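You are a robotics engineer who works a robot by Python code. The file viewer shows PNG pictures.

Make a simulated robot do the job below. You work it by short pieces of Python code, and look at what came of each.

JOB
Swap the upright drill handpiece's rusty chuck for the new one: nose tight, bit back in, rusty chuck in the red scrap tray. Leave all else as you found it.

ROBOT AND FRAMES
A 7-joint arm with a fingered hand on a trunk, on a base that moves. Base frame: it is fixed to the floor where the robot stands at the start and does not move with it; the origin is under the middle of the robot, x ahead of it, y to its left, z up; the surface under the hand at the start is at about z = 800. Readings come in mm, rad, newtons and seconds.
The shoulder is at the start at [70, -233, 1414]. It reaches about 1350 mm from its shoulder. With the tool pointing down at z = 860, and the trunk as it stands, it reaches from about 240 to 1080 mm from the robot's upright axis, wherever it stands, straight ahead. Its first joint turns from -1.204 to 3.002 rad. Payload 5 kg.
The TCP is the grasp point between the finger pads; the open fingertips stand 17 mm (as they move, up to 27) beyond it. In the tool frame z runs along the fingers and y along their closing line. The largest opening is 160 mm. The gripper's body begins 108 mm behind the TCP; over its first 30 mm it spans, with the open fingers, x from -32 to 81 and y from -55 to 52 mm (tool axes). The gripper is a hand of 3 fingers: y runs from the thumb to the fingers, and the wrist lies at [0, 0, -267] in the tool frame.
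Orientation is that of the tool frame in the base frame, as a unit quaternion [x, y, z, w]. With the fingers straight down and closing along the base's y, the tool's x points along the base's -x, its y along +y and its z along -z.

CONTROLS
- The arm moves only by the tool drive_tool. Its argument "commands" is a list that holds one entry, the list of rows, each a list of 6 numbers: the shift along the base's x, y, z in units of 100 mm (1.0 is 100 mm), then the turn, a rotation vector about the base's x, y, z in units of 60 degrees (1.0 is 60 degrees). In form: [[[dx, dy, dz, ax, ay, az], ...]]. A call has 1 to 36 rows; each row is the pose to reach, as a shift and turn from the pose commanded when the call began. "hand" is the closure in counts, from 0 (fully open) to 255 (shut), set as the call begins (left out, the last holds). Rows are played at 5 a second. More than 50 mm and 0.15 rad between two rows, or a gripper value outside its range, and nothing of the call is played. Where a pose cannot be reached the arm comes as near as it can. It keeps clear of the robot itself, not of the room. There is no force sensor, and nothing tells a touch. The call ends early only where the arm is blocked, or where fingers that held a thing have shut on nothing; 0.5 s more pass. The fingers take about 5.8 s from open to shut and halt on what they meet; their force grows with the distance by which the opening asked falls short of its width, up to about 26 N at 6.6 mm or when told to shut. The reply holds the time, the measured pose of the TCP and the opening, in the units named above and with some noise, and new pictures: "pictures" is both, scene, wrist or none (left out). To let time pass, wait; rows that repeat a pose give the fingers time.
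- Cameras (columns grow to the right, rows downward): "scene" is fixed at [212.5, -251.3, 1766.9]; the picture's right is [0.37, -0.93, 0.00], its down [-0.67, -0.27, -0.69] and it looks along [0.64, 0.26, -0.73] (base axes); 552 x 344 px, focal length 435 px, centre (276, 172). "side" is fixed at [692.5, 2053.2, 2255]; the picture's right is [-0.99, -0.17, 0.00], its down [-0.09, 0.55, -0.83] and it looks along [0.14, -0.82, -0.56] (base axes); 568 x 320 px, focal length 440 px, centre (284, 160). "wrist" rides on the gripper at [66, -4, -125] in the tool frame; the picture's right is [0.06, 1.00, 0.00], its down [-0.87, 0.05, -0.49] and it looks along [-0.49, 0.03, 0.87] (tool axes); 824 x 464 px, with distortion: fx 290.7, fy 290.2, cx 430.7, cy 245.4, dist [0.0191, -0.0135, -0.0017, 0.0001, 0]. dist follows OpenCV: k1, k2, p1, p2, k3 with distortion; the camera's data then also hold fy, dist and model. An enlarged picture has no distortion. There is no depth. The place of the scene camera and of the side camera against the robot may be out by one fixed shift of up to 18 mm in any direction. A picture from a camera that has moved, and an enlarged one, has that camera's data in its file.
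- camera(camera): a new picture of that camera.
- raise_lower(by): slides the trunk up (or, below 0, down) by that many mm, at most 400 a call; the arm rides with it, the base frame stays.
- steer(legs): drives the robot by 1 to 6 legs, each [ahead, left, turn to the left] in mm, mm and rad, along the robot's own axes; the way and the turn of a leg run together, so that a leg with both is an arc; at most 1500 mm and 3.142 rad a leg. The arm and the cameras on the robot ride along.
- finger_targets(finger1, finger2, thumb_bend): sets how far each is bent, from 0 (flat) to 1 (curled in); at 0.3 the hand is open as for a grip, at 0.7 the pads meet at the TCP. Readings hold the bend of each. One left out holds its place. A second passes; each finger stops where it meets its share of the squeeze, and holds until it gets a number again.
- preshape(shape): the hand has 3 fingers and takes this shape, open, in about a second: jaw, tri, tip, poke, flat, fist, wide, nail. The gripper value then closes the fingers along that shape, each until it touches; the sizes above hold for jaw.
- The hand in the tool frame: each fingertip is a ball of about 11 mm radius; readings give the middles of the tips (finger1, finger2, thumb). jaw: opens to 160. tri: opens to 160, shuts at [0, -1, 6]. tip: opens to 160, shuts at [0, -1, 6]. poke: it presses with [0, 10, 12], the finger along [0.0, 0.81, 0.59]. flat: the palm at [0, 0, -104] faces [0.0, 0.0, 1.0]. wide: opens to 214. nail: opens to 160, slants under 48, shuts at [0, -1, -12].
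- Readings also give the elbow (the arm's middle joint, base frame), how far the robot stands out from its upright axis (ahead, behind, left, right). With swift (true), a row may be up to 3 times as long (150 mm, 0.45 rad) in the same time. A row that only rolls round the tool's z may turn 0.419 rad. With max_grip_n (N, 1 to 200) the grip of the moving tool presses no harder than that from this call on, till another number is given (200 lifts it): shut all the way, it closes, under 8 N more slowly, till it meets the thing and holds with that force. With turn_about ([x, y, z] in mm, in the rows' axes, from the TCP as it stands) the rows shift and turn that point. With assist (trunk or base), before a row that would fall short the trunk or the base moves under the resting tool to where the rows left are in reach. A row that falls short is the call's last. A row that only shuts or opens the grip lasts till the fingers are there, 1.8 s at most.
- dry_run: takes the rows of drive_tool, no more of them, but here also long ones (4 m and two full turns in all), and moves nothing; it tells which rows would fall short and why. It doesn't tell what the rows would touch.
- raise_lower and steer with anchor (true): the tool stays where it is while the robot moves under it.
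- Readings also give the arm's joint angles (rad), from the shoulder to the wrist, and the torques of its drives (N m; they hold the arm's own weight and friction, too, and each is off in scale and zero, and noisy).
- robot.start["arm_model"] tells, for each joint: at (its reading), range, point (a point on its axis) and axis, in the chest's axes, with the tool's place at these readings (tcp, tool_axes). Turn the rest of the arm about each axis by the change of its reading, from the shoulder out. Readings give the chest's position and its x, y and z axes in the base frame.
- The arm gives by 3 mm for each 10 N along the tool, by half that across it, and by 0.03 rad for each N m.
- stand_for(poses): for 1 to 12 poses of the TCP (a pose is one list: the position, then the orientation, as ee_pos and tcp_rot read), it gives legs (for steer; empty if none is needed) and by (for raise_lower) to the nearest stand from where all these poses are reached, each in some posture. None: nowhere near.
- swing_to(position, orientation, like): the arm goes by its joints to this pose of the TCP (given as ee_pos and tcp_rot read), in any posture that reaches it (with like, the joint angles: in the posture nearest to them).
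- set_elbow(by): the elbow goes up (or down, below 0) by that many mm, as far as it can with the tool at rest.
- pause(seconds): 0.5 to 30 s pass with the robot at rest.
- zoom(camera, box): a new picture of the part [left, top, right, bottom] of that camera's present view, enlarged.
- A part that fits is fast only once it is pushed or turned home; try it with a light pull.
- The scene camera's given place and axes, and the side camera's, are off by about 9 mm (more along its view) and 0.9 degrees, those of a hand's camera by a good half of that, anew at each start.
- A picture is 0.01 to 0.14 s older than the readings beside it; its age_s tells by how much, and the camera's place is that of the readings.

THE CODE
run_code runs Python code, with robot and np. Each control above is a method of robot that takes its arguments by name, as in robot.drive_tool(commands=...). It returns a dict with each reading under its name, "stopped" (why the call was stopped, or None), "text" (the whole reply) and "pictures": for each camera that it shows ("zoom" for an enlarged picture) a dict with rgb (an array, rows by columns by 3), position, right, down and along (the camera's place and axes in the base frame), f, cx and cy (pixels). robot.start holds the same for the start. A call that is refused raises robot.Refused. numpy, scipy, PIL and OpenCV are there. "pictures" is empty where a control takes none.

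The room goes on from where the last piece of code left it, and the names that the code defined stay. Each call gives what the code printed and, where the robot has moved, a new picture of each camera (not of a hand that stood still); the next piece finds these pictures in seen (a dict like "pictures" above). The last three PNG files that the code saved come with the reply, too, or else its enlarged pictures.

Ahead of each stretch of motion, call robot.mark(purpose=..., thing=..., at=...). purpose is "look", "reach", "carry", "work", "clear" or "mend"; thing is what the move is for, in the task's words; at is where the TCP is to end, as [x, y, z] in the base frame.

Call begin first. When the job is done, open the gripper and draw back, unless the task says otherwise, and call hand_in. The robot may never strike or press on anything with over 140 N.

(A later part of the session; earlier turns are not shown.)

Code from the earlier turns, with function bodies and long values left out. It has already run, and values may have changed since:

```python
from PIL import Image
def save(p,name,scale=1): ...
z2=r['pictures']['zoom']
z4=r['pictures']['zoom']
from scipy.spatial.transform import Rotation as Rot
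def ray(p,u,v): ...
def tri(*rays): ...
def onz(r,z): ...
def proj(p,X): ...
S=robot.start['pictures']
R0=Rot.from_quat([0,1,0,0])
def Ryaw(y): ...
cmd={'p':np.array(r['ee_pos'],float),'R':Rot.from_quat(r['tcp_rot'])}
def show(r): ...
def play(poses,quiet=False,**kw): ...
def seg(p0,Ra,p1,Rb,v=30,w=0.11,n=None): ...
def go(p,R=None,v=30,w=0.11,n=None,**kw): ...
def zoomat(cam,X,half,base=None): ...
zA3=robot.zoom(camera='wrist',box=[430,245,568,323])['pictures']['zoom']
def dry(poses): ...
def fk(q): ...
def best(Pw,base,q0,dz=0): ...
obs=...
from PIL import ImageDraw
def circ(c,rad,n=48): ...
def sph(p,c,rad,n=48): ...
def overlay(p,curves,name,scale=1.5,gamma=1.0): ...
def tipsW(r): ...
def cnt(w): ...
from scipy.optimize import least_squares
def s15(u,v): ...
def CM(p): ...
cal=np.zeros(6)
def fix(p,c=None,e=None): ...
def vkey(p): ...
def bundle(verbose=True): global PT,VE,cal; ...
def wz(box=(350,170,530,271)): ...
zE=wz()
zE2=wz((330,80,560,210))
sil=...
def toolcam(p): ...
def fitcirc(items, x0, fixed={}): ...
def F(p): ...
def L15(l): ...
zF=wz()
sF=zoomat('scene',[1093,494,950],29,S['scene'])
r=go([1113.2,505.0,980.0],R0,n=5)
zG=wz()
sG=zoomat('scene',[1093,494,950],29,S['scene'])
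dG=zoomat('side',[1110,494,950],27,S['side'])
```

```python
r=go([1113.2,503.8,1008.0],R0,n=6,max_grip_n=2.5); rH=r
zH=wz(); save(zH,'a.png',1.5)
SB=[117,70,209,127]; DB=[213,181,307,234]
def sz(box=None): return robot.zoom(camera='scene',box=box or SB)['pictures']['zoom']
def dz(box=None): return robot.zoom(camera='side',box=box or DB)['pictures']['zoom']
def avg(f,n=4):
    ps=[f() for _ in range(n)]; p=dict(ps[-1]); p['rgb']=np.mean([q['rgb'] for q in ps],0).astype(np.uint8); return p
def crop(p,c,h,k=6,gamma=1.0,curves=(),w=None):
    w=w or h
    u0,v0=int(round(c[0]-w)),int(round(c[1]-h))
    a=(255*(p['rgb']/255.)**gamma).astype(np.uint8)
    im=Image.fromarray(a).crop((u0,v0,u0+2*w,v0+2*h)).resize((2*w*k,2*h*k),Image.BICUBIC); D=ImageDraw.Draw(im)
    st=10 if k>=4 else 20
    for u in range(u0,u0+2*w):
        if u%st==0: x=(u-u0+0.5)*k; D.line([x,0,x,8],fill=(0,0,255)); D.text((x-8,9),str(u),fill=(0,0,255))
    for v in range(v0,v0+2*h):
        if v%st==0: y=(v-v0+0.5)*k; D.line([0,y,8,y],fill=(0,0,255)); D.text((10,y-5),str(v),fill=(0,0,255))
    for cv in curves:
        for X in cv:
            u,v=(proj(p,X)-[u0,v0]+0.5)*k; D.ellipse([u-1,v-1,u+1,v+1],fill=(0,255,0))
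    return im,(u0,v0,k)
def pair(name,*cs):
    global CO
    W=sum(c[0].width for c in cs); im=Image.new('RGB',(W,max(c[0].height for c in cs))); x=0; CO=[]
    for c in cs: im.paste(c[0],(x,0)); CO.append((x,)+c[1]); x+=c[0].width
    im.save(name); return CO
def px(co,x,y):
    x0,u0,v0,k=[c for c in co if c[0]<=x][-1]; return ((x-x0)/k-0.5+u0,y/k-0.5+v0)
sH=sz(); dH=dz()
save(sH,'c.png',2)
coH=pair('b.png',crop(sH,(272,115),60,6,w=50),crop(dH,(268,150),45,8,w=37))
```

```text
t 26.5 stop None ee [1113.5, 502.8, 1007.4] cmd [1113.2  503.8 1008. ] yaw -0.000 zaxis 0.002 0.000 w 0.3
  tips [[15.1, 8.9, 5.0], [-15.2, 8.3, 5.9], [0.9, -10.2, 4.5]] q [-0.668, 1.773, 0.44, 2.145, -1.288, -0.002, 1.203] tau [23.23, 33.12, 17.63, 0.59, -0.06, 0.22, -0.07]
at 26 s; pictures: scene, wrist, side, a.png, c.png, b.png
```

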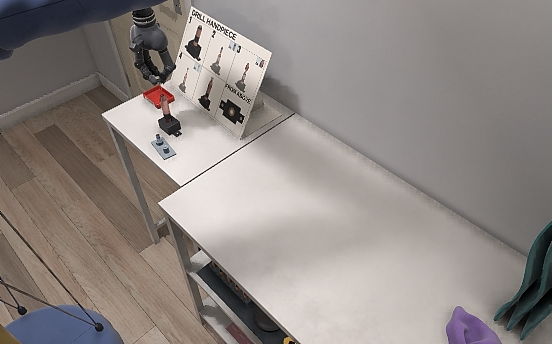

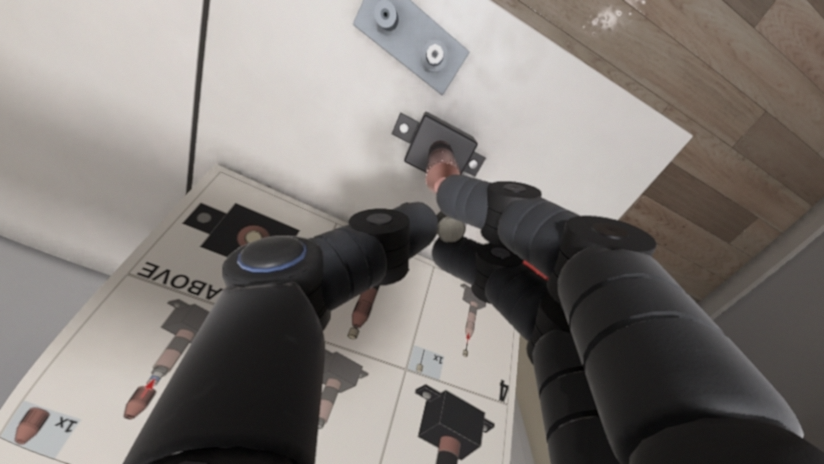

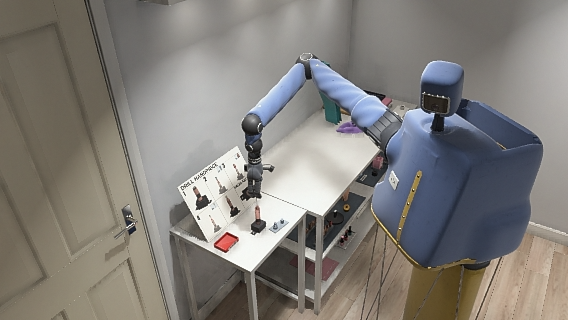

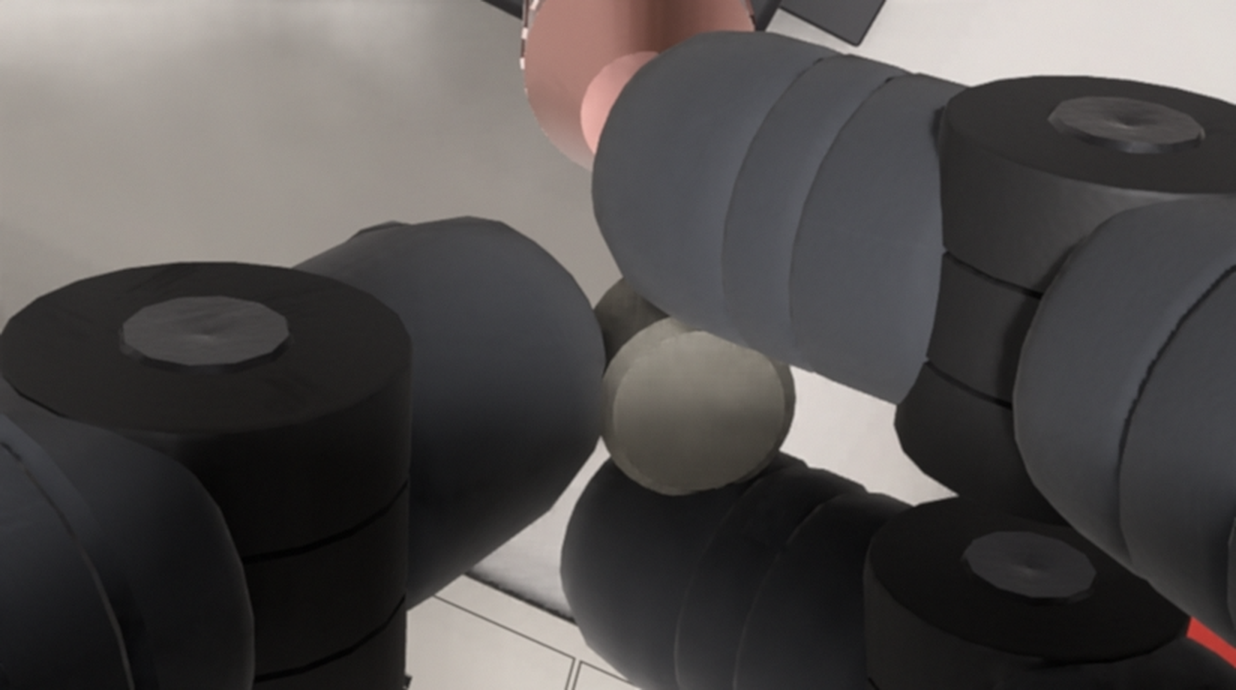

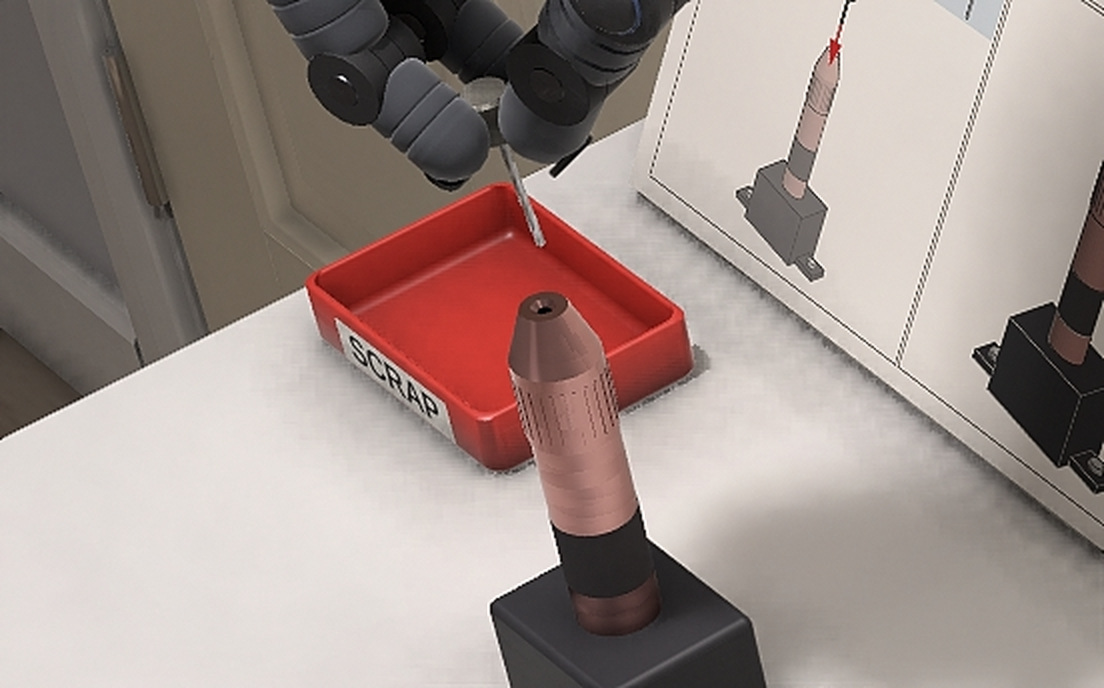

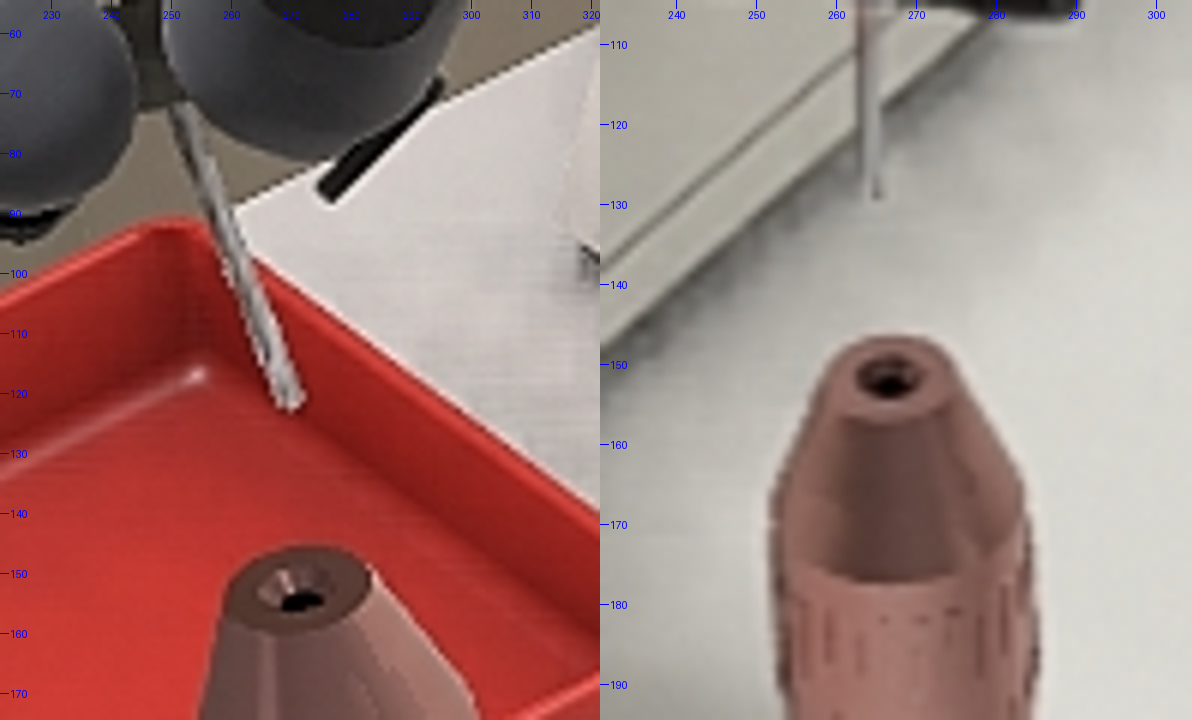

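```python
SB2=[117,110,209,167]; DB2=[228,191,322,244]
s2=avg(lambda:sz(SB2)); d2=avg(lambda:dz(DB2))
coS=pair('a.png',crop(s2,(290,190),112,4,w=100))
coD=pair('b.png',crop(d2,(255,215),60,5,w=120))
```

```text
at 26 s; pictures: a.png, b.png
```

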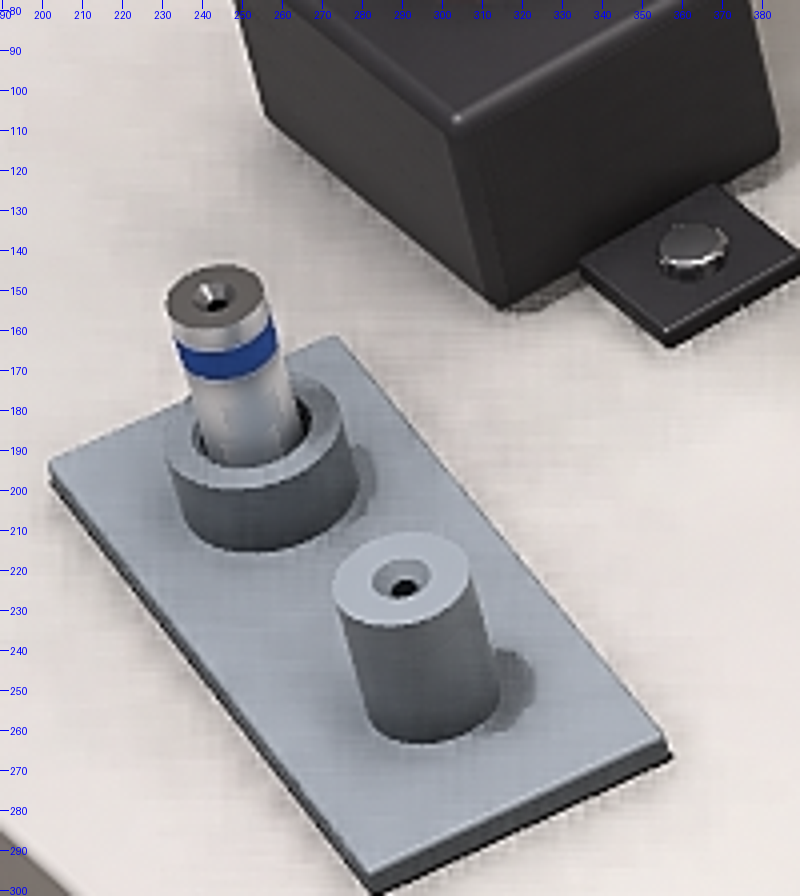

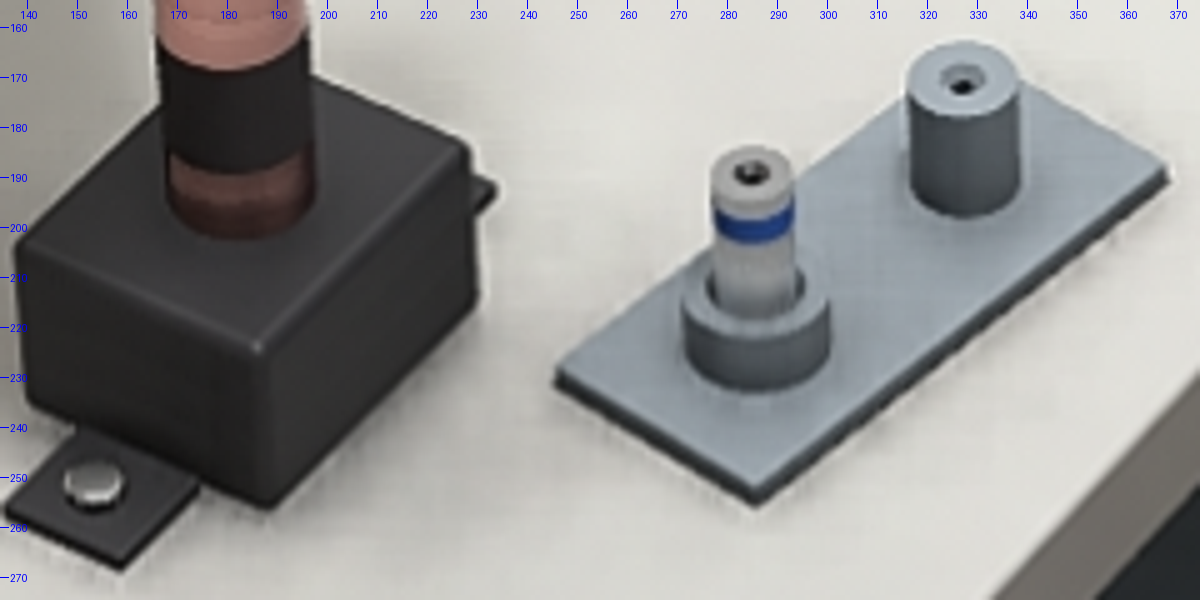

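```python
fobs={'post':[('s',s2)+px(coS,401,578.5),('d',d2)+px(coD,963,78)],
'chuck':[('s',s2)+px(coS,215,296),('d',d2)+px(coD,752,172)],
'pl1':[('s',s2)+px(coS,665,737)],
'pl2':[('s',s2)+px(coS,48,463),('d',d2)+px(coD,756,488)],
'pl3':[('s',s2)+px(coS,335,335),('d',d2)+px(coD,555,367)],
'pl4':[('s',s2)+px(coS,370,875),('d',d2)+px(coD,1169,164)],
'ear2':[('s',s2)+px(coS,665,334),('d',d2)+px(coD,499,187)],
'ear3':[('d',d2)+px(coD,121,560)],
'nose':[('s',sH)+px(coH,297,590),('d',dH)+px(coH,888,377)],
'bit':[('s',z2,258.7,43.7),('d',z4,434.5/2-.25,106/2-.25)]}
fc={'s':np.zeros(6),'d':np.zeros(6)}
def bundle(verbose=True):
    global cal,PT,VE
    names=list(dict.fromkeys(list(obs)+list(fobs))); views=sorted({vkey(o[0]) for k in obs for o in obs[k]})
    X0=[PT[k] if k in PT else tri(*([ray(fix(o[0]),o[1],o[2]) for o in obs.get(k,[])]+[ray(fix(o[1],fc[o[0]]),o[2],o[3]) for o in fobs.get(k,[])]))[0] for k in names]
    x0=np.r_[cal,10.5,11.5,fc['s'],fc['d'],np.ravel(X0),np.zeros(6*len(views))]; n0=20
    def res(x):
        c=x[:6];X=x[n0:n0+3*len(names)].reshape(-1,3);E=x[n0+3*len(names):].reshape(-1,6);out=list(c[:3]/3.5)+list(c[3:]/0.006)+[(x[6]-10.5)/1,(x[7]-11.5)/1,(x[7]-x[6]-1)/0.5]
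        f={'s':x[8:14],'d':x[14:20]}
        for k in f: out+=list(f[k][:3]/14)+list(f[k][3:]/0.014)
        out+=list((E/np.array([.45,.45,.45,.0015,.0015,.0015])).ravel())
        cache={}
        for k,P in zip(names,X):
            for p,u,v in obs.get(k,[]):
                if id(p) not in cache: cache[id(p)]=fix(p,c,E[views.index(vkey(p))])
                out+=list((proj(cache[id(p)],P)-[u,v])/1.5)
            for w,p,u,v in fobs.get(k,[]):
                if id(p) not in cache: cache[id(p)]=fix(p,f[w])
                out+=list((proj(cache[id(p)],P)-[u,v])/(0.35 if k in('post','chuck','nose') else 0.7))
        for p,rr,i,pts in sil:
            q=fix(p,c,E[views.index(vkey(p))]);T=tipsW(rr)[i]
            for uv in pts:
                o,d=ray(q,*s15(*uv)); out.append((np.linalg.norm(np.cross(T-o,d))-x[6 if i<2 else 7])/1.0)
        return np.array(out)
    s=least_squares(res,x0,x_scale='jac'); cal=s.x[:6]; fc['s']=s.x[8:14]; fc['d']=s.x[14:20]
    PT=dict(zip(names,s.x[n0:n0+3*len(names)].reshape(-1,3))); VE=dict(zip(views,s.x[n0+3*len(names):].reshape(-1,6)))
    print('cal',cal[:3],cal[3:]*1000,'rad',s.x[6:8],'cost',s.cost,'n',len(s.fun)-len(s.x))
    if verbose:
        print({k:(v[:3],v[3:]*1000) for k,v in fc.items()})
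        for i,k in enumerate(names): print(k,PT[k],[proj(fix(p,fc[w]),PT[k])-[u,v] for w,p,u,v in fobs.get(k,[])])
bundle()
FS=lambda p:fix(p,fc['s']); FD=lambda p:fix(p,fc['d'])
def line3(qs,a1,a2,qd,b1,b2):
    n1=np.cross(ray(qs,*a1)[1],ray(qs,*a2)[1]); n2=np.cross(ray(qd,*b1)[1],ray(qd,*b2)[1]); d=np.cross(n1,n2); return d/d[2]
tip=tri(ray(FS(sH),*px(coH,290,402)),ray(FD(dH),*px(coH,872,192))); print('tip',tip)
print('dir',line3(FS(sH),px(coH,290,402),px(coH,180,108),FD(dH),px(coH,872,192),px(coH,867,20)))
print('head top in tool',onz(ray(toolcam(zH),*s15(699,410)),-1))
print('head top world',tri(ray(F(zH),*s15(699,410)),ray(FS(sH),483/2,90/2)))
print('cone base',fitcirc([(F(zE),L15([(466,230),(480,165),(530,112),(605,92),(690,112),(740,160),(758,230),(740,290),(490,298)])),(F(zA3),L15([(463,310),(480,258),(530,215),(595,201),(660,222),(697,285)]))],[1113,509,929,13]))
```

```text
cal [-3.58  2.43  2.91] [-8.18 -3.9   6.22] rad [10.37 11.6 ] cost 21.33189383120795 n 134
{'s': (array([  7.95,  -4.67, -10.59]), array([ -0.9 , -12.23,  -0.41])), 'd': (array([ 0.15, -1.99,  5.  ]), array([  1.56, -15.66,  17.75]))}
post [1008.52  456.85  828.7 ] [array([ 0.15, -0.14]), array([0.01, 0.08])]
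chuck [1034.61  499.35  842.94] [array([0.01, 0.04]), array([ 0.05, -0.06])]
bit [1113.92  510.63  960.19] [array([-0.16, -0.23]), array([ 0.08, -0.21])]
pl1 [1014.04  424.46  805.74] [array([-0.11,  0.33])]
pl2 [1029.36  531.86  805.88] [array([ 0.02, -0.03]), array([-0.21,  0.21])]
pl3 [1066.31  509.26  806.19] [array([-0.1, -0.1]), array([-0.27,  0.11])]
ear1 [1105.37  457.85  805.42] []
ear2 [1084.06  467.24  805.23] [array([-0.34,  0.34]), array([-0.23, -0.21])]
ear3 [1124.88  561.51  805.38] [array([0.38, 0.03])]
pl4 [976.96 447.02 805.83] [array([-0.06,  0.08]), array([-0.12, -0.09])]
nose [1114.83  509.97  942.12] [array([ 0.01, -0.02]), array([0.02, 0.02])]
tip (array([1115.98,  506.68,  962.31]), [0.00517779554886259, 0.005177795548464256])
dir [-0.06  0.09  1.  ]
head top in tool [ 0.93  6.47 -1.  ]
head top world (array([1112.31,  509.77, 1011.43]), [0.052073646632229215, 0.052073646632075914])
cone base (array([1114.47,  509.38,  926.91,   12.38]), 0.16786483206104955)
at 26 s; pictures: none, as the robot has not moved
```

```python
def bez(ctrl,Ra,Rb,n):
    ctrl=np.array(ctrl,float); ts=np.linspace(0,1,300)
    P=[]
    for t in ts:
        c=ctrl.copy()
        while len(c)>1: c=c[:-1]*(1-t)+c[1:]*t
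        P.append(c[0])
    P=np.array(P); L=np.r_[0,np.cumsum(np.linalg.norm(np.diff(P,axis=0),axis=1))]; L/=L[-1]
    rv=(Rb*Ra.inv()).as_rotvec(); out=[]
    for i in range(1,n+1):
        s=i/n; s=0.3*s+0.7*(3*s*s-2*s**3)
        out.append((np.array([np.interp(s,L,P[:,k]) for k in range(3)]),Rot.from_rotvec(s*rv)*Ra))
    return out
def upright(d):
    d=np.array(d,float);d/=np.linalg.norm(d); a=np.cross(d,[0,0,1]); return Rot.from_rotvec(a/np.linalg.norm(a)*np.arcsin(np.linalg.norm(a)))
def safe(poses,**kw):
    t=dry(poses)
    if not t.startswith('every'): raise RuntimeError(t)
    return play(poses,**kw)
tipT=cmd['R'].inv().apply(tip[0]-cmd['p']); print(tipT)
R1=upright([-0.06,0.08,1])*cmd['R']
tgt=PT['post']+[0,0,8]-R1.apply(tipT); print(tgt)
robot.mark(purpose='carry',thing='bit',at=[float(x) for x in tgt-[0,0,26]])
r=safe(bez([cmd['p'],[1060,478,1000],tgt+[0,0,70],tgt],cmd['R'],R1,12)); rI=r
zI=wz((340,120,540,260)); save(zI,'a.png',1.5)
sI=avg(lambda:sz(SB2)); dI=avg(lambda:dz(DB2))
ax=lambda P,a,b:[np.array([P[0],P[1],z]) for z in np.arange(P[2]+a,P[2]+b,2)]
coI=pair('b.png',crop(FS(sI),(280,180),60,6,w=50,curves=[ax(PT['post'],0,40)]),crop(FD(dI),(326,145),45,8,w=37,curves=[ax(PT['post'],0,40)]))
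```

```text
[-2.78  2.88 45.69]
[1008.47  450.33  882.09]
t 29.4 stop None ee [1009.1, 450.6, 882.7] cmd [1008.47  450.33  882.09] yaw -0.002 zaxis -0.058 0.074 w 0.1
  tips [[15.3, 9.4, 5.0], [-15.2, 8.3, 5.9], [0.1, -11.3, 5.4]] q [-0.785, 1.428, 0.44, 2.199, -1.309, -0.206, 1.019] tau [11.9, 31.1, 16.47, 6.3, -0.01, 0.28, -0.09]
at 29 s; pictures: scene, wrist, side, a.png, b.png
```

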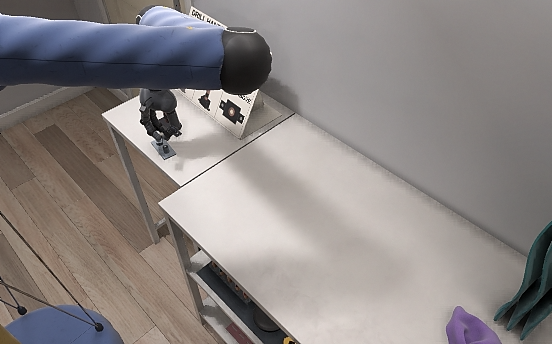

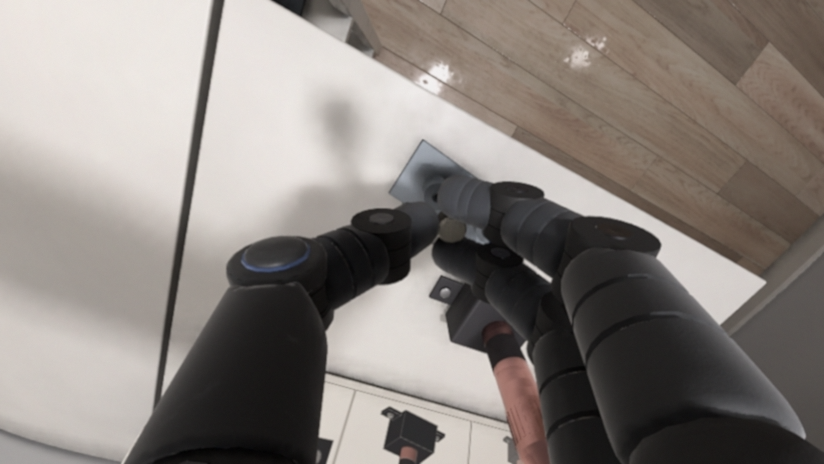

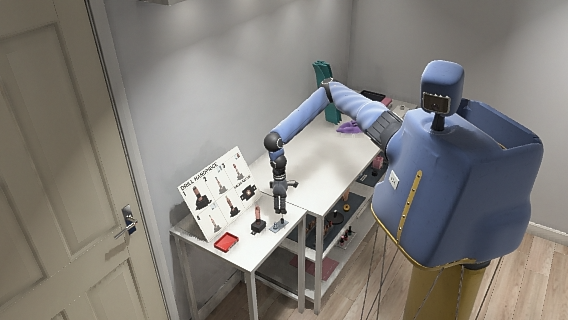

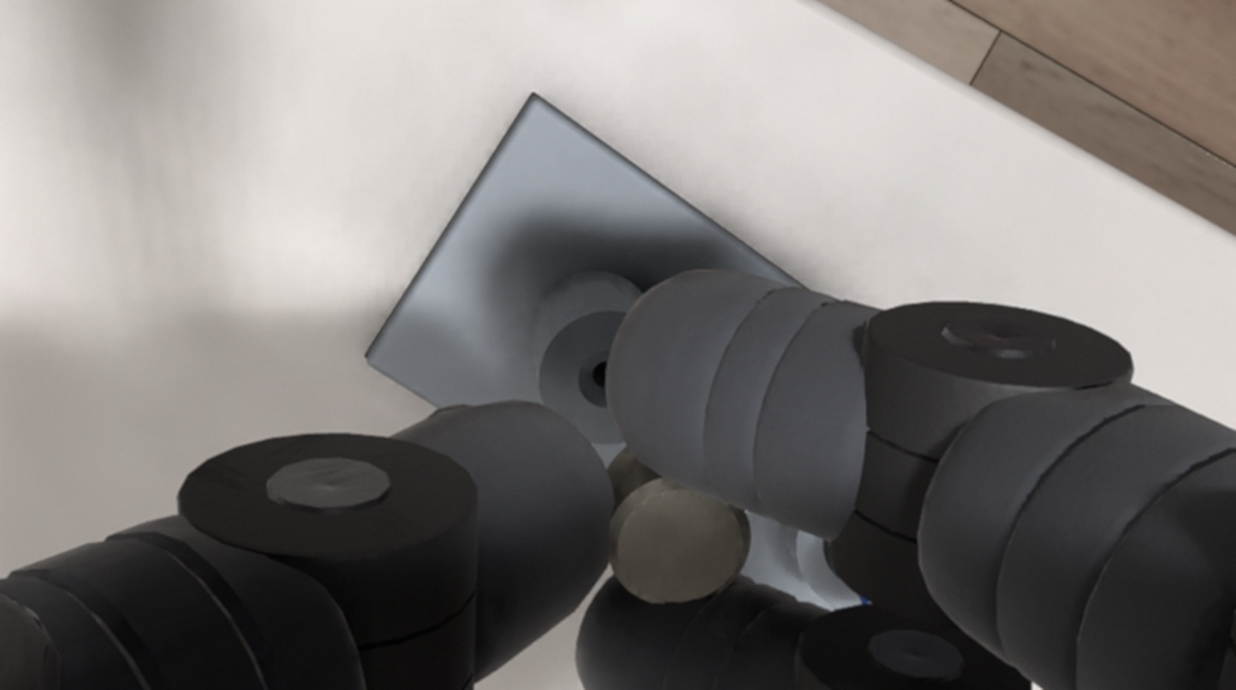

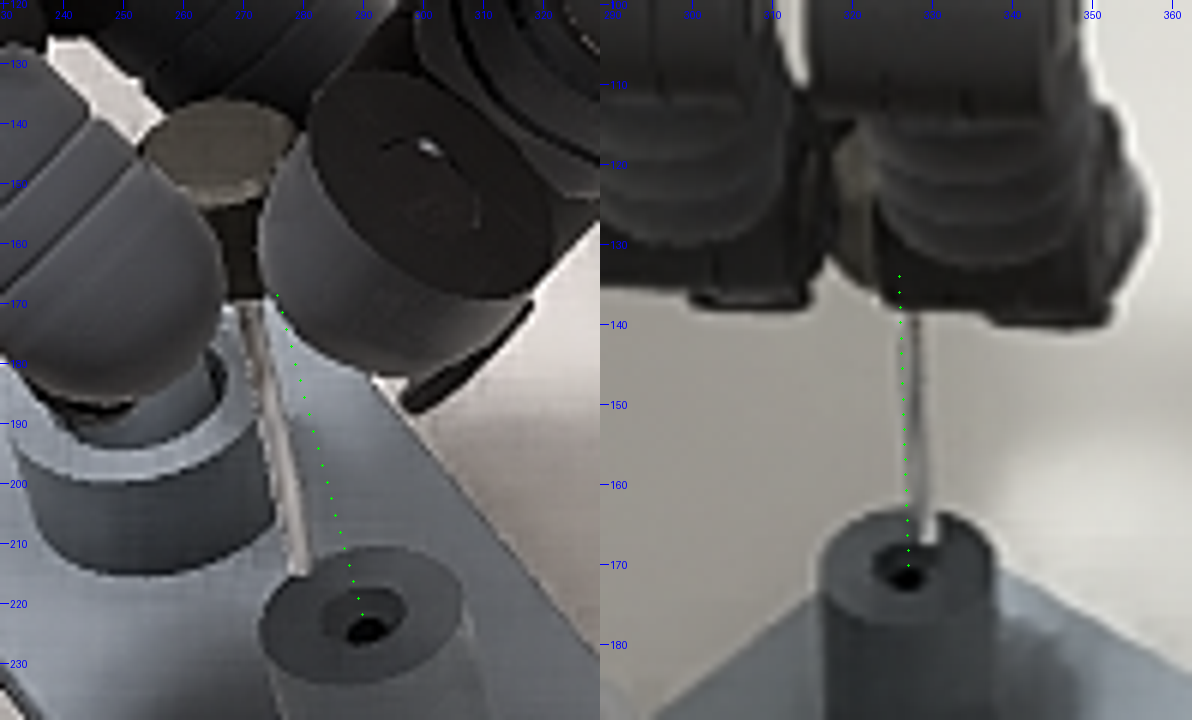

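```python
tip=tri(ray(FS(sI),*px(coI,299,570)),ray(FD(dI),*px(coI,924,538))); print('tip',tip, tip[0]-PT['post'])
dI3=line3(FS(sI),px(coI,299,570),px(coI,251,312),FD(dI),px(coI,924,538),px(coI,914,315)); print(dI3)
ht=tri(ray(F(zI),*s15(679,541)),ray(FS(sI),*px(coI,221,149))); print('head',ht,(ht[0]-tip[0])/(ht[0]-tip[0])[2])
print('pl4',onz(ray(F(zI),*s15(533,93)),805.8),'pl1',onz(ray(F(zI),*s15(365,357)),805.8))
print(cmd['R'].inv().apply(tip[0]-cmd['p']),cmd['R'].inv().apply(ht[0]-cmd['p']))
```

```text
tip (array([1006.05,  460.11,  835.32]), [0.23155356465196567, 0.23155356465190302]) [-2.47  3.26  6.62]
[ 0.02 -0.06  1.  ]
head (array([1005.51,  456.47,  885.94]), [0.3447635679643606, 0.34476356796431407]) [-0.01 -0.07  1.  ]
pl4 [975.85 446.03 805.8 ] pl1 [1012.54  423.56  805.8 ]
[-0.4   6.02 47.47] [ 3.16  6.41 -3.16]
at 29 s; pictures: none, as the robot has not moved
```

```python
tipT=cmd['R'].inv().apply(tip[0]-cmd['p'])
R1=upright([0.01,-0.06,1])*cmd['R']
r=go(PT['post']+[0,0,1.0]-R1.apply(tipT),R1,n=2)
def lookpost(name='b.png'):
    global sI,dI,coI
    sI=avg(lambda:sz(SB2),2); dI=avg(lambda:dz(DB2),2)
    coI=pair(name,crop(FS(sI),(280,190),60,6,w=50,curves=[ax(PT['post'],0,40)]),crop(FD(dI),(326,155),45,8,w=37,curves=[ax(PT['post'],0,40)]))
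lookpost()
```

```text
t 30.2 stop None ee [1011.1, 450.8, 876.4] cmd [1010.47  449.89  877.  ] yaw -0.000 zaxis -0.048 0.020 w 0.1
  tips [[15.3, 9.4, 5.0], [-15.2, 8.3, 5.9], [0.1, -11.3, 5.4]] q [-0.791, 1.511, 0.377, 2.204, -1.264, -0.23, 1.077] tau [14.76, 31.03, 15.73, 5.73, -0.04, 0.17, -0.07]
at 30 s; pictures: scene, wrist, side, b.png
```

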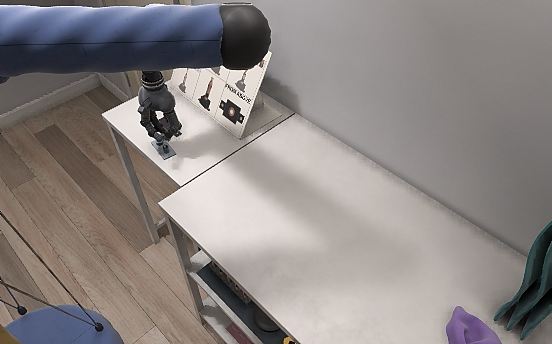

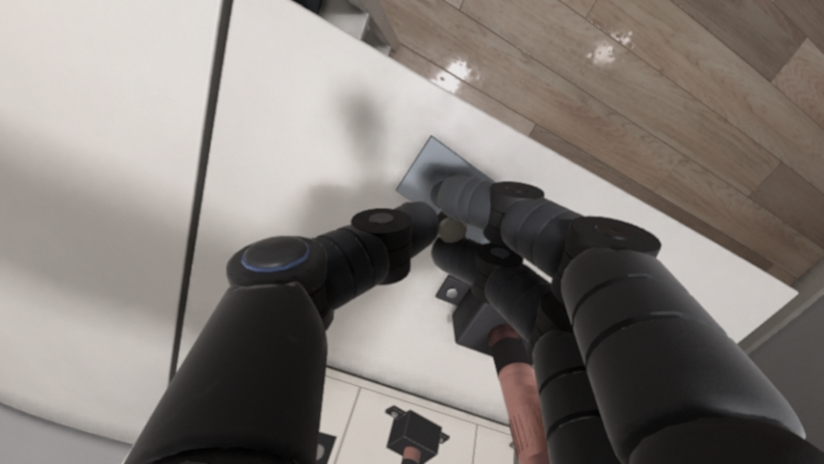

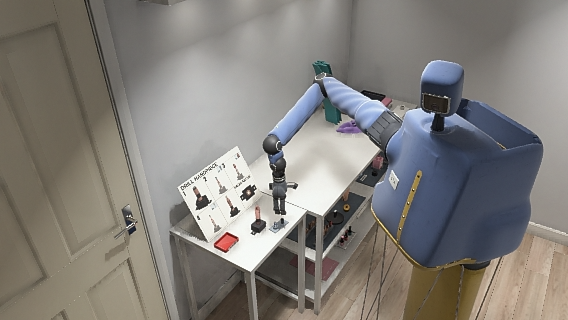

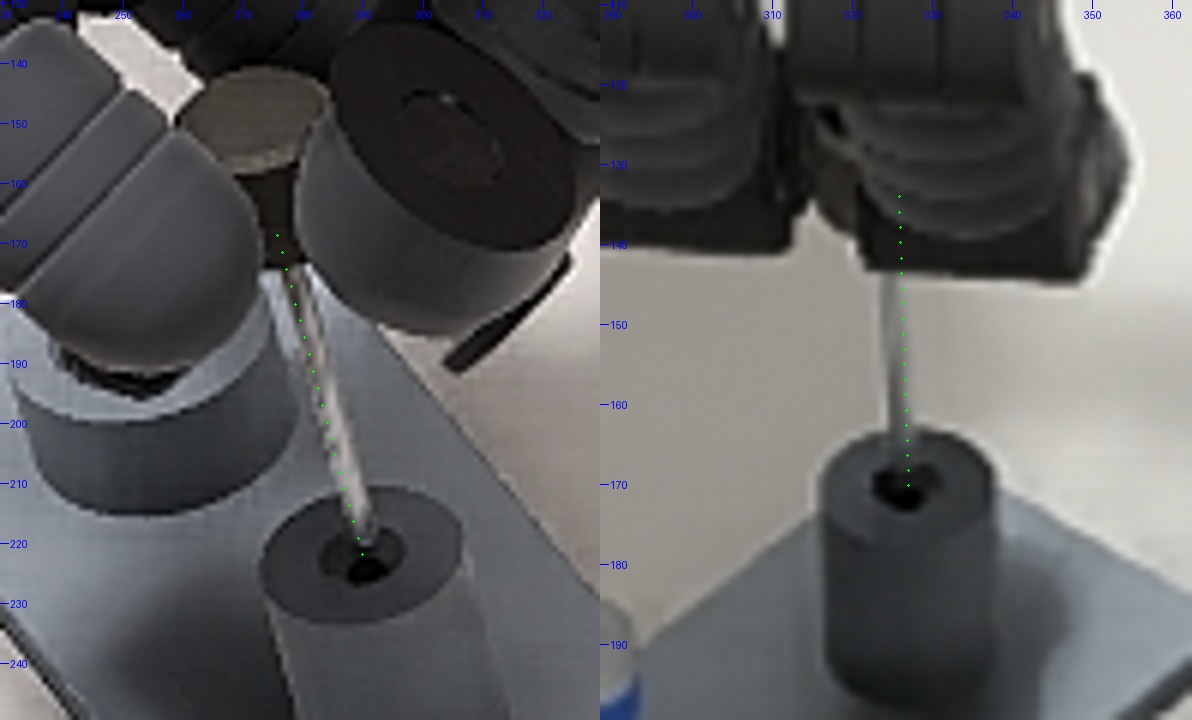

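```python
r=go(cmd['p']+[-0.6,0.2,-19],n=4)
lookpost(); zJ=wz(); save(zJ,'a.png',1.5)
```

```text
t 31.4 stop None ee [1010.6, 449.1, 858.5] cmd [1009.87  450.09  858.  ] yaw -0.001 zaxis -0.048 0.022 w 0.1
  tips [[15.3, 9.4, 5.0], [-15.2, 8.3, 5.9], [0.1, -11.3, 5.4]] q [-0.81, 1.555, 0.321, 2.185, -1.173, -0.237, 1.068] tau [15.03, 28.95, 15.68, 5.56, -0.17, 0.22, -0.11]
at 31 s; pictures: scene, wrist, side, b.png, a.png
```

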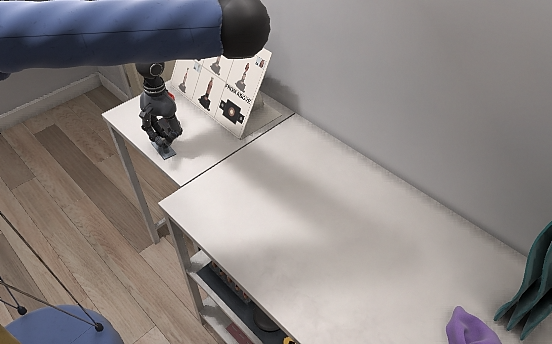

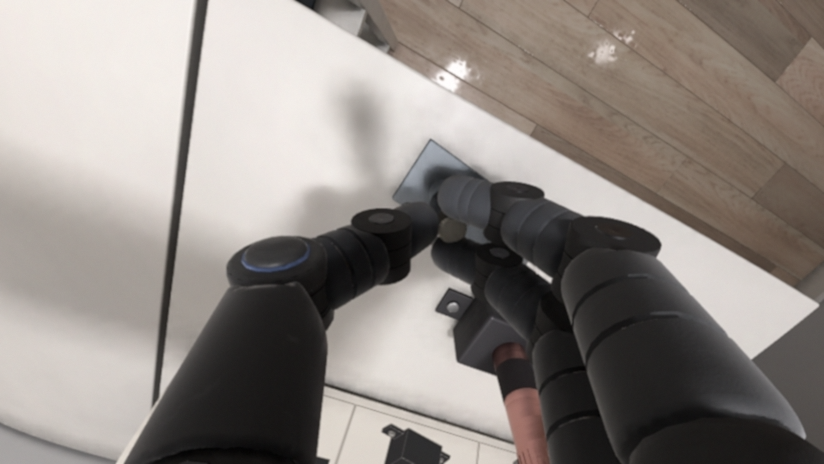

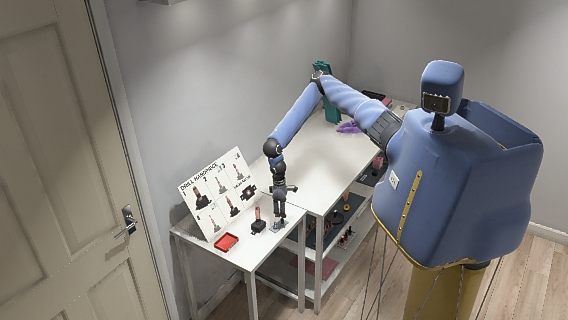

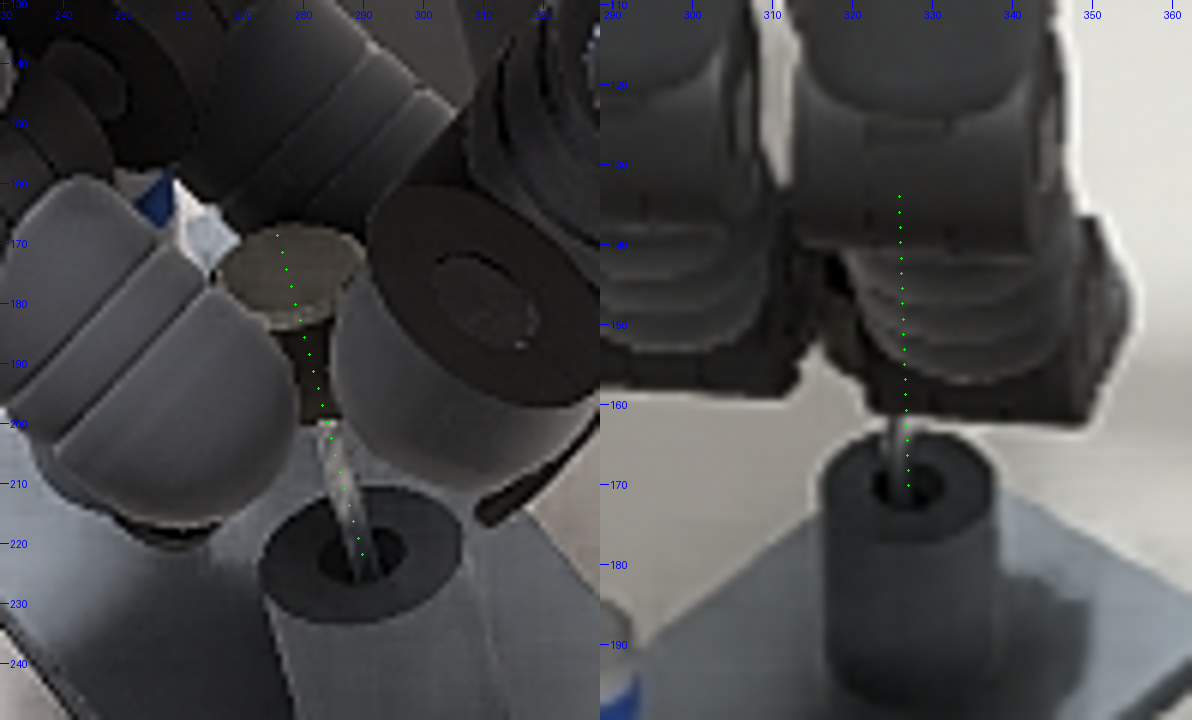

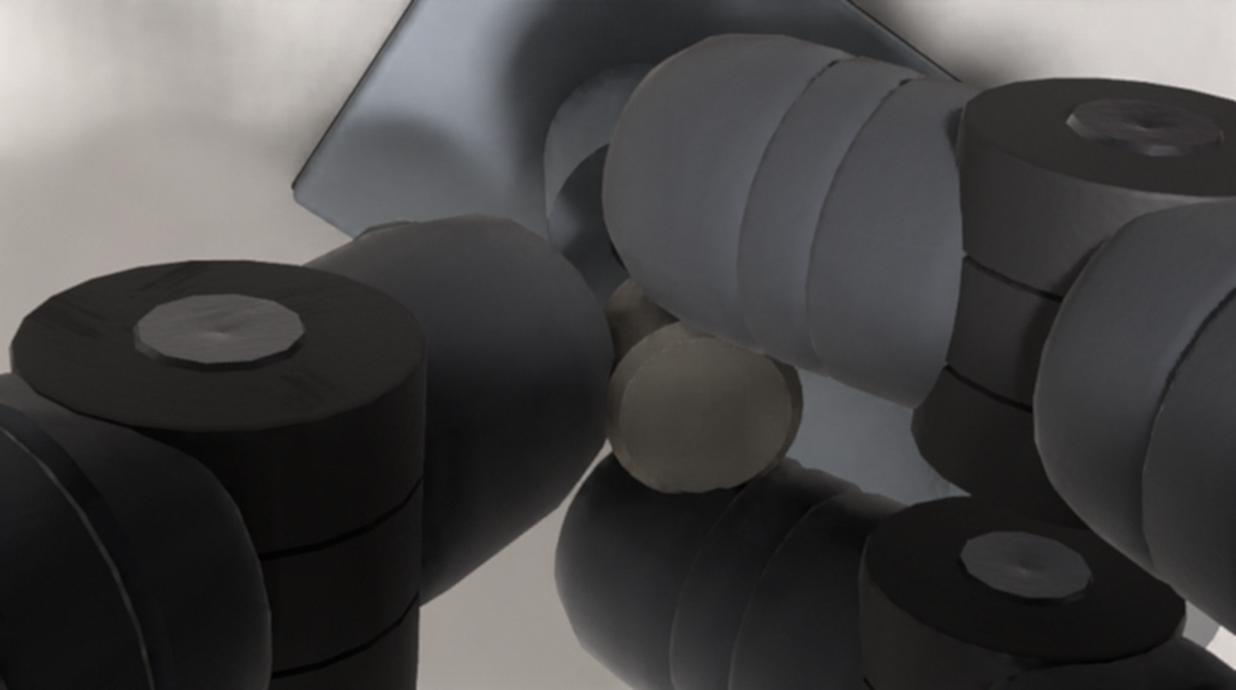

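```python
robot.mark(purpose='clear',thing='bit',at=[1009,453,900])
r=play([(cmd['p'],cmd['R'])],hand=cnt(20),quiet=True)
zK=wz(); rK=r
AX=np.array([1114.6,509.7,0])
def nosepose(yaw,z,off=(0,3.2,0)):
    R=Ryaw(yaw); return (AX+[0,0,z]-R.apply(off),R)
p1,Rn=nosepose(-1.6,968)
robot.mark(purpose='reach',thing='nose',at=[float(x) for x in nosepose(-1.6,921.5)[0]])
up=np.array([1009,453,895.])
poses=[(cmd['p']+(up-cmd['p'])*s,cmd['R']) for s in (0.2,0.55,1)]+bez([up,[1012,455,960],[1060,480,990],p1],cmd['R'],Rn,16)
r=safe(poses,hand=cnt(38)); rL=r
zL=wz((330,110,560,260)); save(zL,'a.png',1.5)
lookpost()
```

```text
t 37.0 stop None ee [1111.0, 509.6, 969.4] cmd [1111.4   509.79  968.  ] yaw -1.598 zaxis -0.007 -0.001 w 37.8
  tips [[15.1, 29.3, 6.9], [-15.4, 29.8, 7.1], [0.2, -31.3, 4.7]] q [-0.815, 1.792, 0.496, 2.128, -1.215, -0.044, 2.803] tau [25.02, 28.81, 16.78, 2.09, -0.17, 0.08, -0.07]
at 37 s; pictures: scene, wrist, side, a.png, b.png
```

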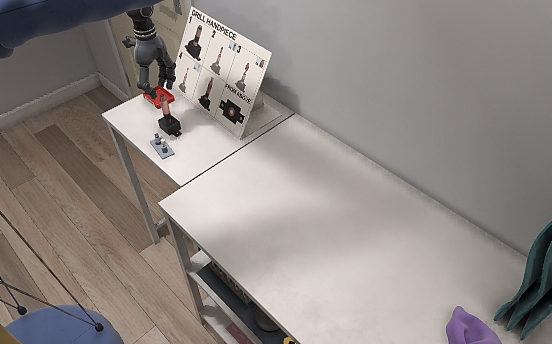

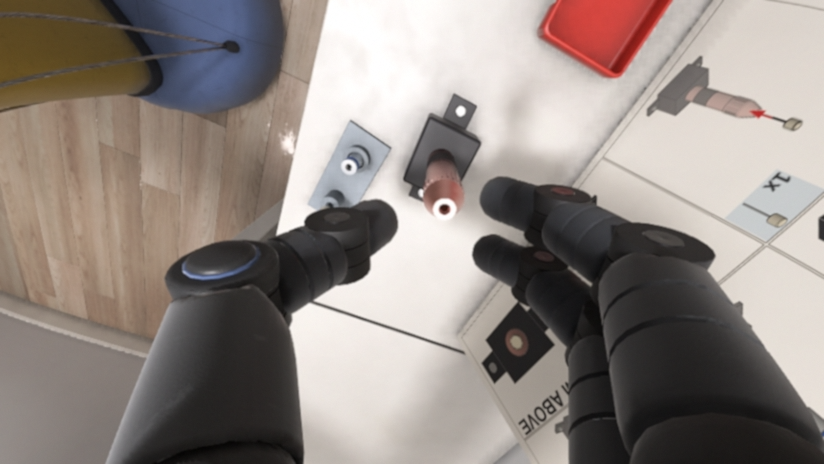

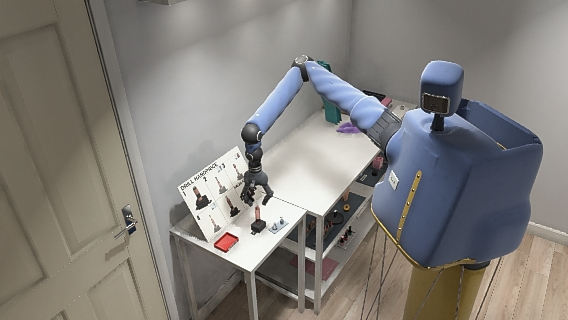

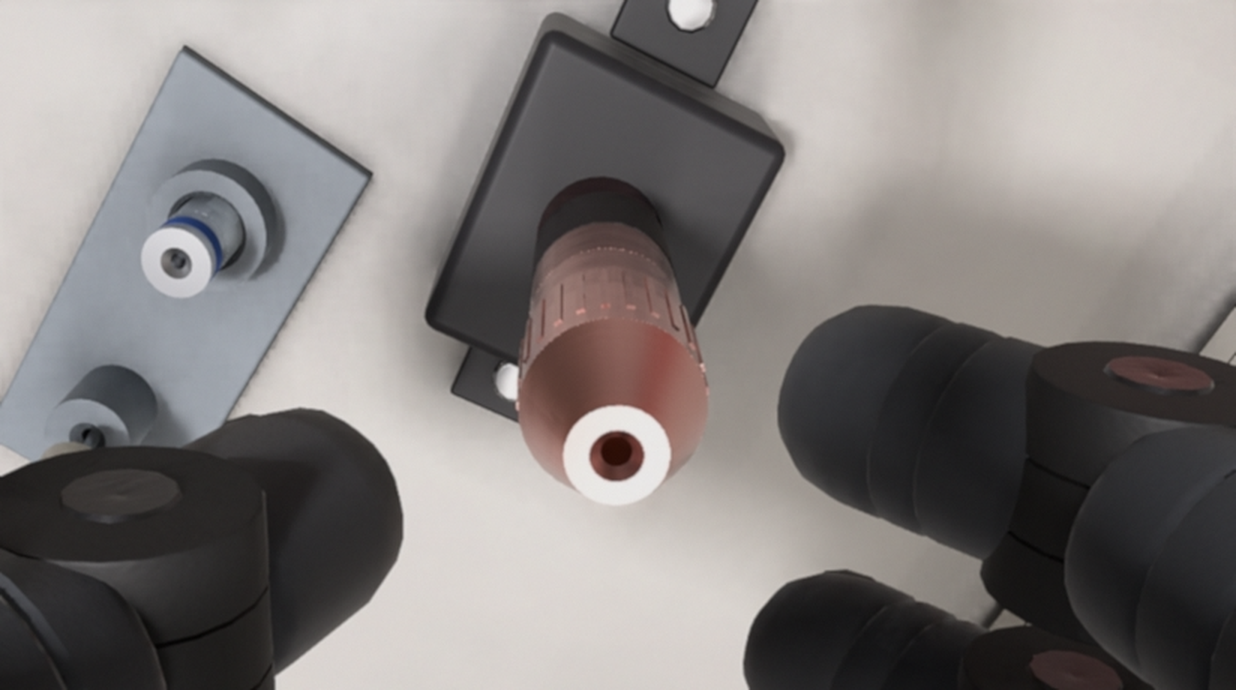

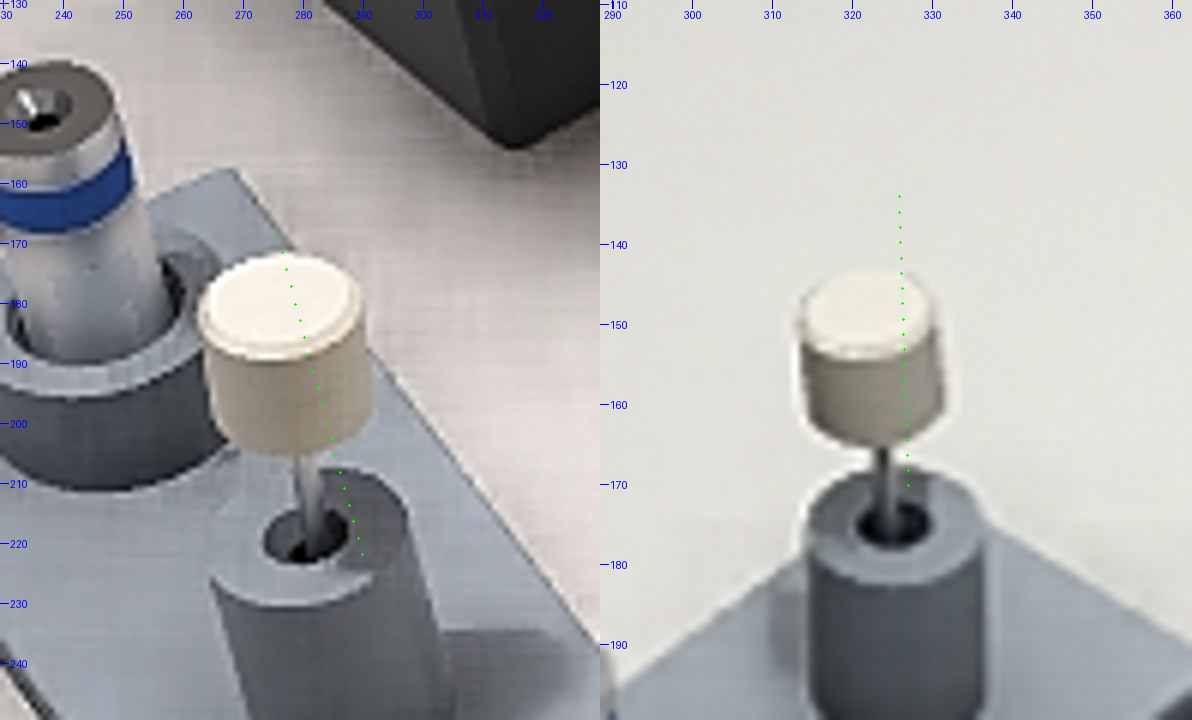

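```python
obs['nose']=[(zL,)+s15(617,455)]; obs['ear2'].append((zL,)+s15(451,391))
obs['pl4']=[(zI,)+s15(533,93)]; obs['pl1']+=[(zI,)+s15(365,357),(zJ,)+s15(291,188)]
print('pred',onz(ray(fix(zL),*s15(617,455)),942.1))
bundle()
print(VE[vkey(zL)])
print('post now',tri(ray(FS(sI),*px(coI,307,536)),ray(FD(dI),*px(coI,894,524))))
print('bit now',tri(ray(FS(sI),*px(coI,280,299)),ray(FD(dI),*px(coI,867,310))))
print('seam',fitcirc([(F(zL),L15([(545,275),(570,254),(600,247),(635,251),(660,268)])),(F(zE2),L15([(500,505),(535,470),(578,460),(612,464)]))],[1114.6,509.6,900,12.3],{0:PT['nose'][0],1:PT['nose'][1]}))
print('cone base',fitcirc([(F(zE),L15([(466,230),(480,165),(530,112),(605,92),(690,112),(740,160),(758,230),(740,290),(490,298)])),(F(zL),L15([(519,405),(545,345),(610,318),(680,345),(709,405),(690,460),(540,462)]))],[1113,509,929,13]))
print('nose in tool',onz(ray(toolcam(zL),*s15(617,455)),968.3-PT['nose'][2]))
```

```text
pred [1114.7   511.27  942.1 ]
cal [-3.1   2.91  3.26] [-6.06 -5.1   5.79] rad [10.33 11.68] cost 24.328378229495165 n 144
{'s': (array([  9.34,  -4.94, -15.35]), array([ -2.04, -12.1 ,  -0.92])), 'd': (array([-2.23, -1.21, -1.76]), array([  1.89, -14.65,  15.73]))}
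post [1008.3   456.7   827.26] [array([ 0.13, -0.17]), array([0.05, 0.07])]
chuck [1034.53  499.4   841.47] [array([0.01, 0.01]), array([ 0.05, -0.04])]
bit [1114.45  510.88  959.05] [array([-0.04, -0.33]), array([-0.05, -0.27])]
pl1 [1013.75  424.11  804.2 ] [array([-0.11,  0.47])]
pl2 [1029.19  532.    804.25] [array([ 0.02, -0.05]), array([-0.23,  0.23])]
pl3 [1066.28  509.31  804.54] [array([-0.09, -0.08]), array([-0.29,  0.08])]
ear1 [1105.49  457.66  803.74] []
ear2 [1084.11  467.13  803.54] [array([-0.32,  0.43]), array([-0.26, -0.24])]
ear3 [1125.1   561.75  803.5 ] [array([0.28, 0.04])]
nose [1115.2   510.25  940.88] [array([-0.03, -0.01]), array([0.04, 0.05])]
pl4 [976.57 446.71 804.36] [array([0.05, 0.11]), array([-0.04, -0.16])]
[ 0.08 -0.23  0.1  -0.    0.    0.  ]
post now (array([1008.73,  462.62,  827.13]), [0.11923357282226923, 0.11923357282217809])
bit now (array([1011.25,  460.97,  853.87]), [0.04686492590309094, 0.046864925903154976])
seam (array([1115.2 ,  510.25,  890.21,   12.63]), 0.21509800978879903)
cone base (array([1115.29,  509.75,  924.38,   12.56]), 0.1549111840185123)
nose in tool [-0.66  4.61 27.42]
at 37 s; pictures: none, as the robot has not moved
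```

```python
AX=np.array([1115.2,510.0,0])
p1,Rn=nosepose(-1.6,916.5,(0,3.0,0))
r=go(p1,Rn,n=5); zM0=wz()
r=play([(cmd['p'],cmd['R'])],hand=255,max_grip_n=22); rM=r
zM=wz(); save(zM,'a.png',1.5); save(zM0,'c.png',1.5)
def lookdrill(name='b.png',z=925,curves=None):
    global sI,dI,coI
    sI=avg(sz,2); dI=avg(dz,2); P=AX+[0,0,z]
    cv=[ax(P,-30,40)] if curves is None else curves
    coI=pair(name,crop(FS(sI),proj(FS(sI),P),72,5,w=60,curves=cv),crop(FD(dI),proj(FD(dI),P),45,8,w=37,curves=cv))
lookdrill(z=912,curves=[])
```

```text
t 38.3 stop None ee [1111.6, 509.7, 916.8] cmd [1112.2   510.09  916.5 ] yaw -1.596 zaxis -0.007 -0.001 w 37.8
  tips [[15.1, 29.3, 6.9], [-15.4, 29.8, 7.1], [0.2, -31.3, 4.7]] q [-0.923, 1.836, 0.463, 2.089, -1.084, -0.087, 2.787] tau [26.54, 25.27, 16.28, 2.46, -0.16, 0.14, -0.09]
t 39.9 stop None ee [1112.0, 510.1, 917.0] cmd [1112.2   510.09  916.5 ] yaw -1.596 zaxis -0.004 -0.001 w 12.3
  tips [[14.3, 15.3, 6.2], [-14.8, 17.7, 7.2], [0.4, -18.3, 5.0]] q [-0.923, 1.836, 0.463, 2.089, -1.082, -0.089, 2.787] tau [26.16, 25.55, 16.18, 3.02, -0.18, 0.32, 0.01]
at 40 s; pictures: scene, wrist, side, a.png, c.png, b.png
```

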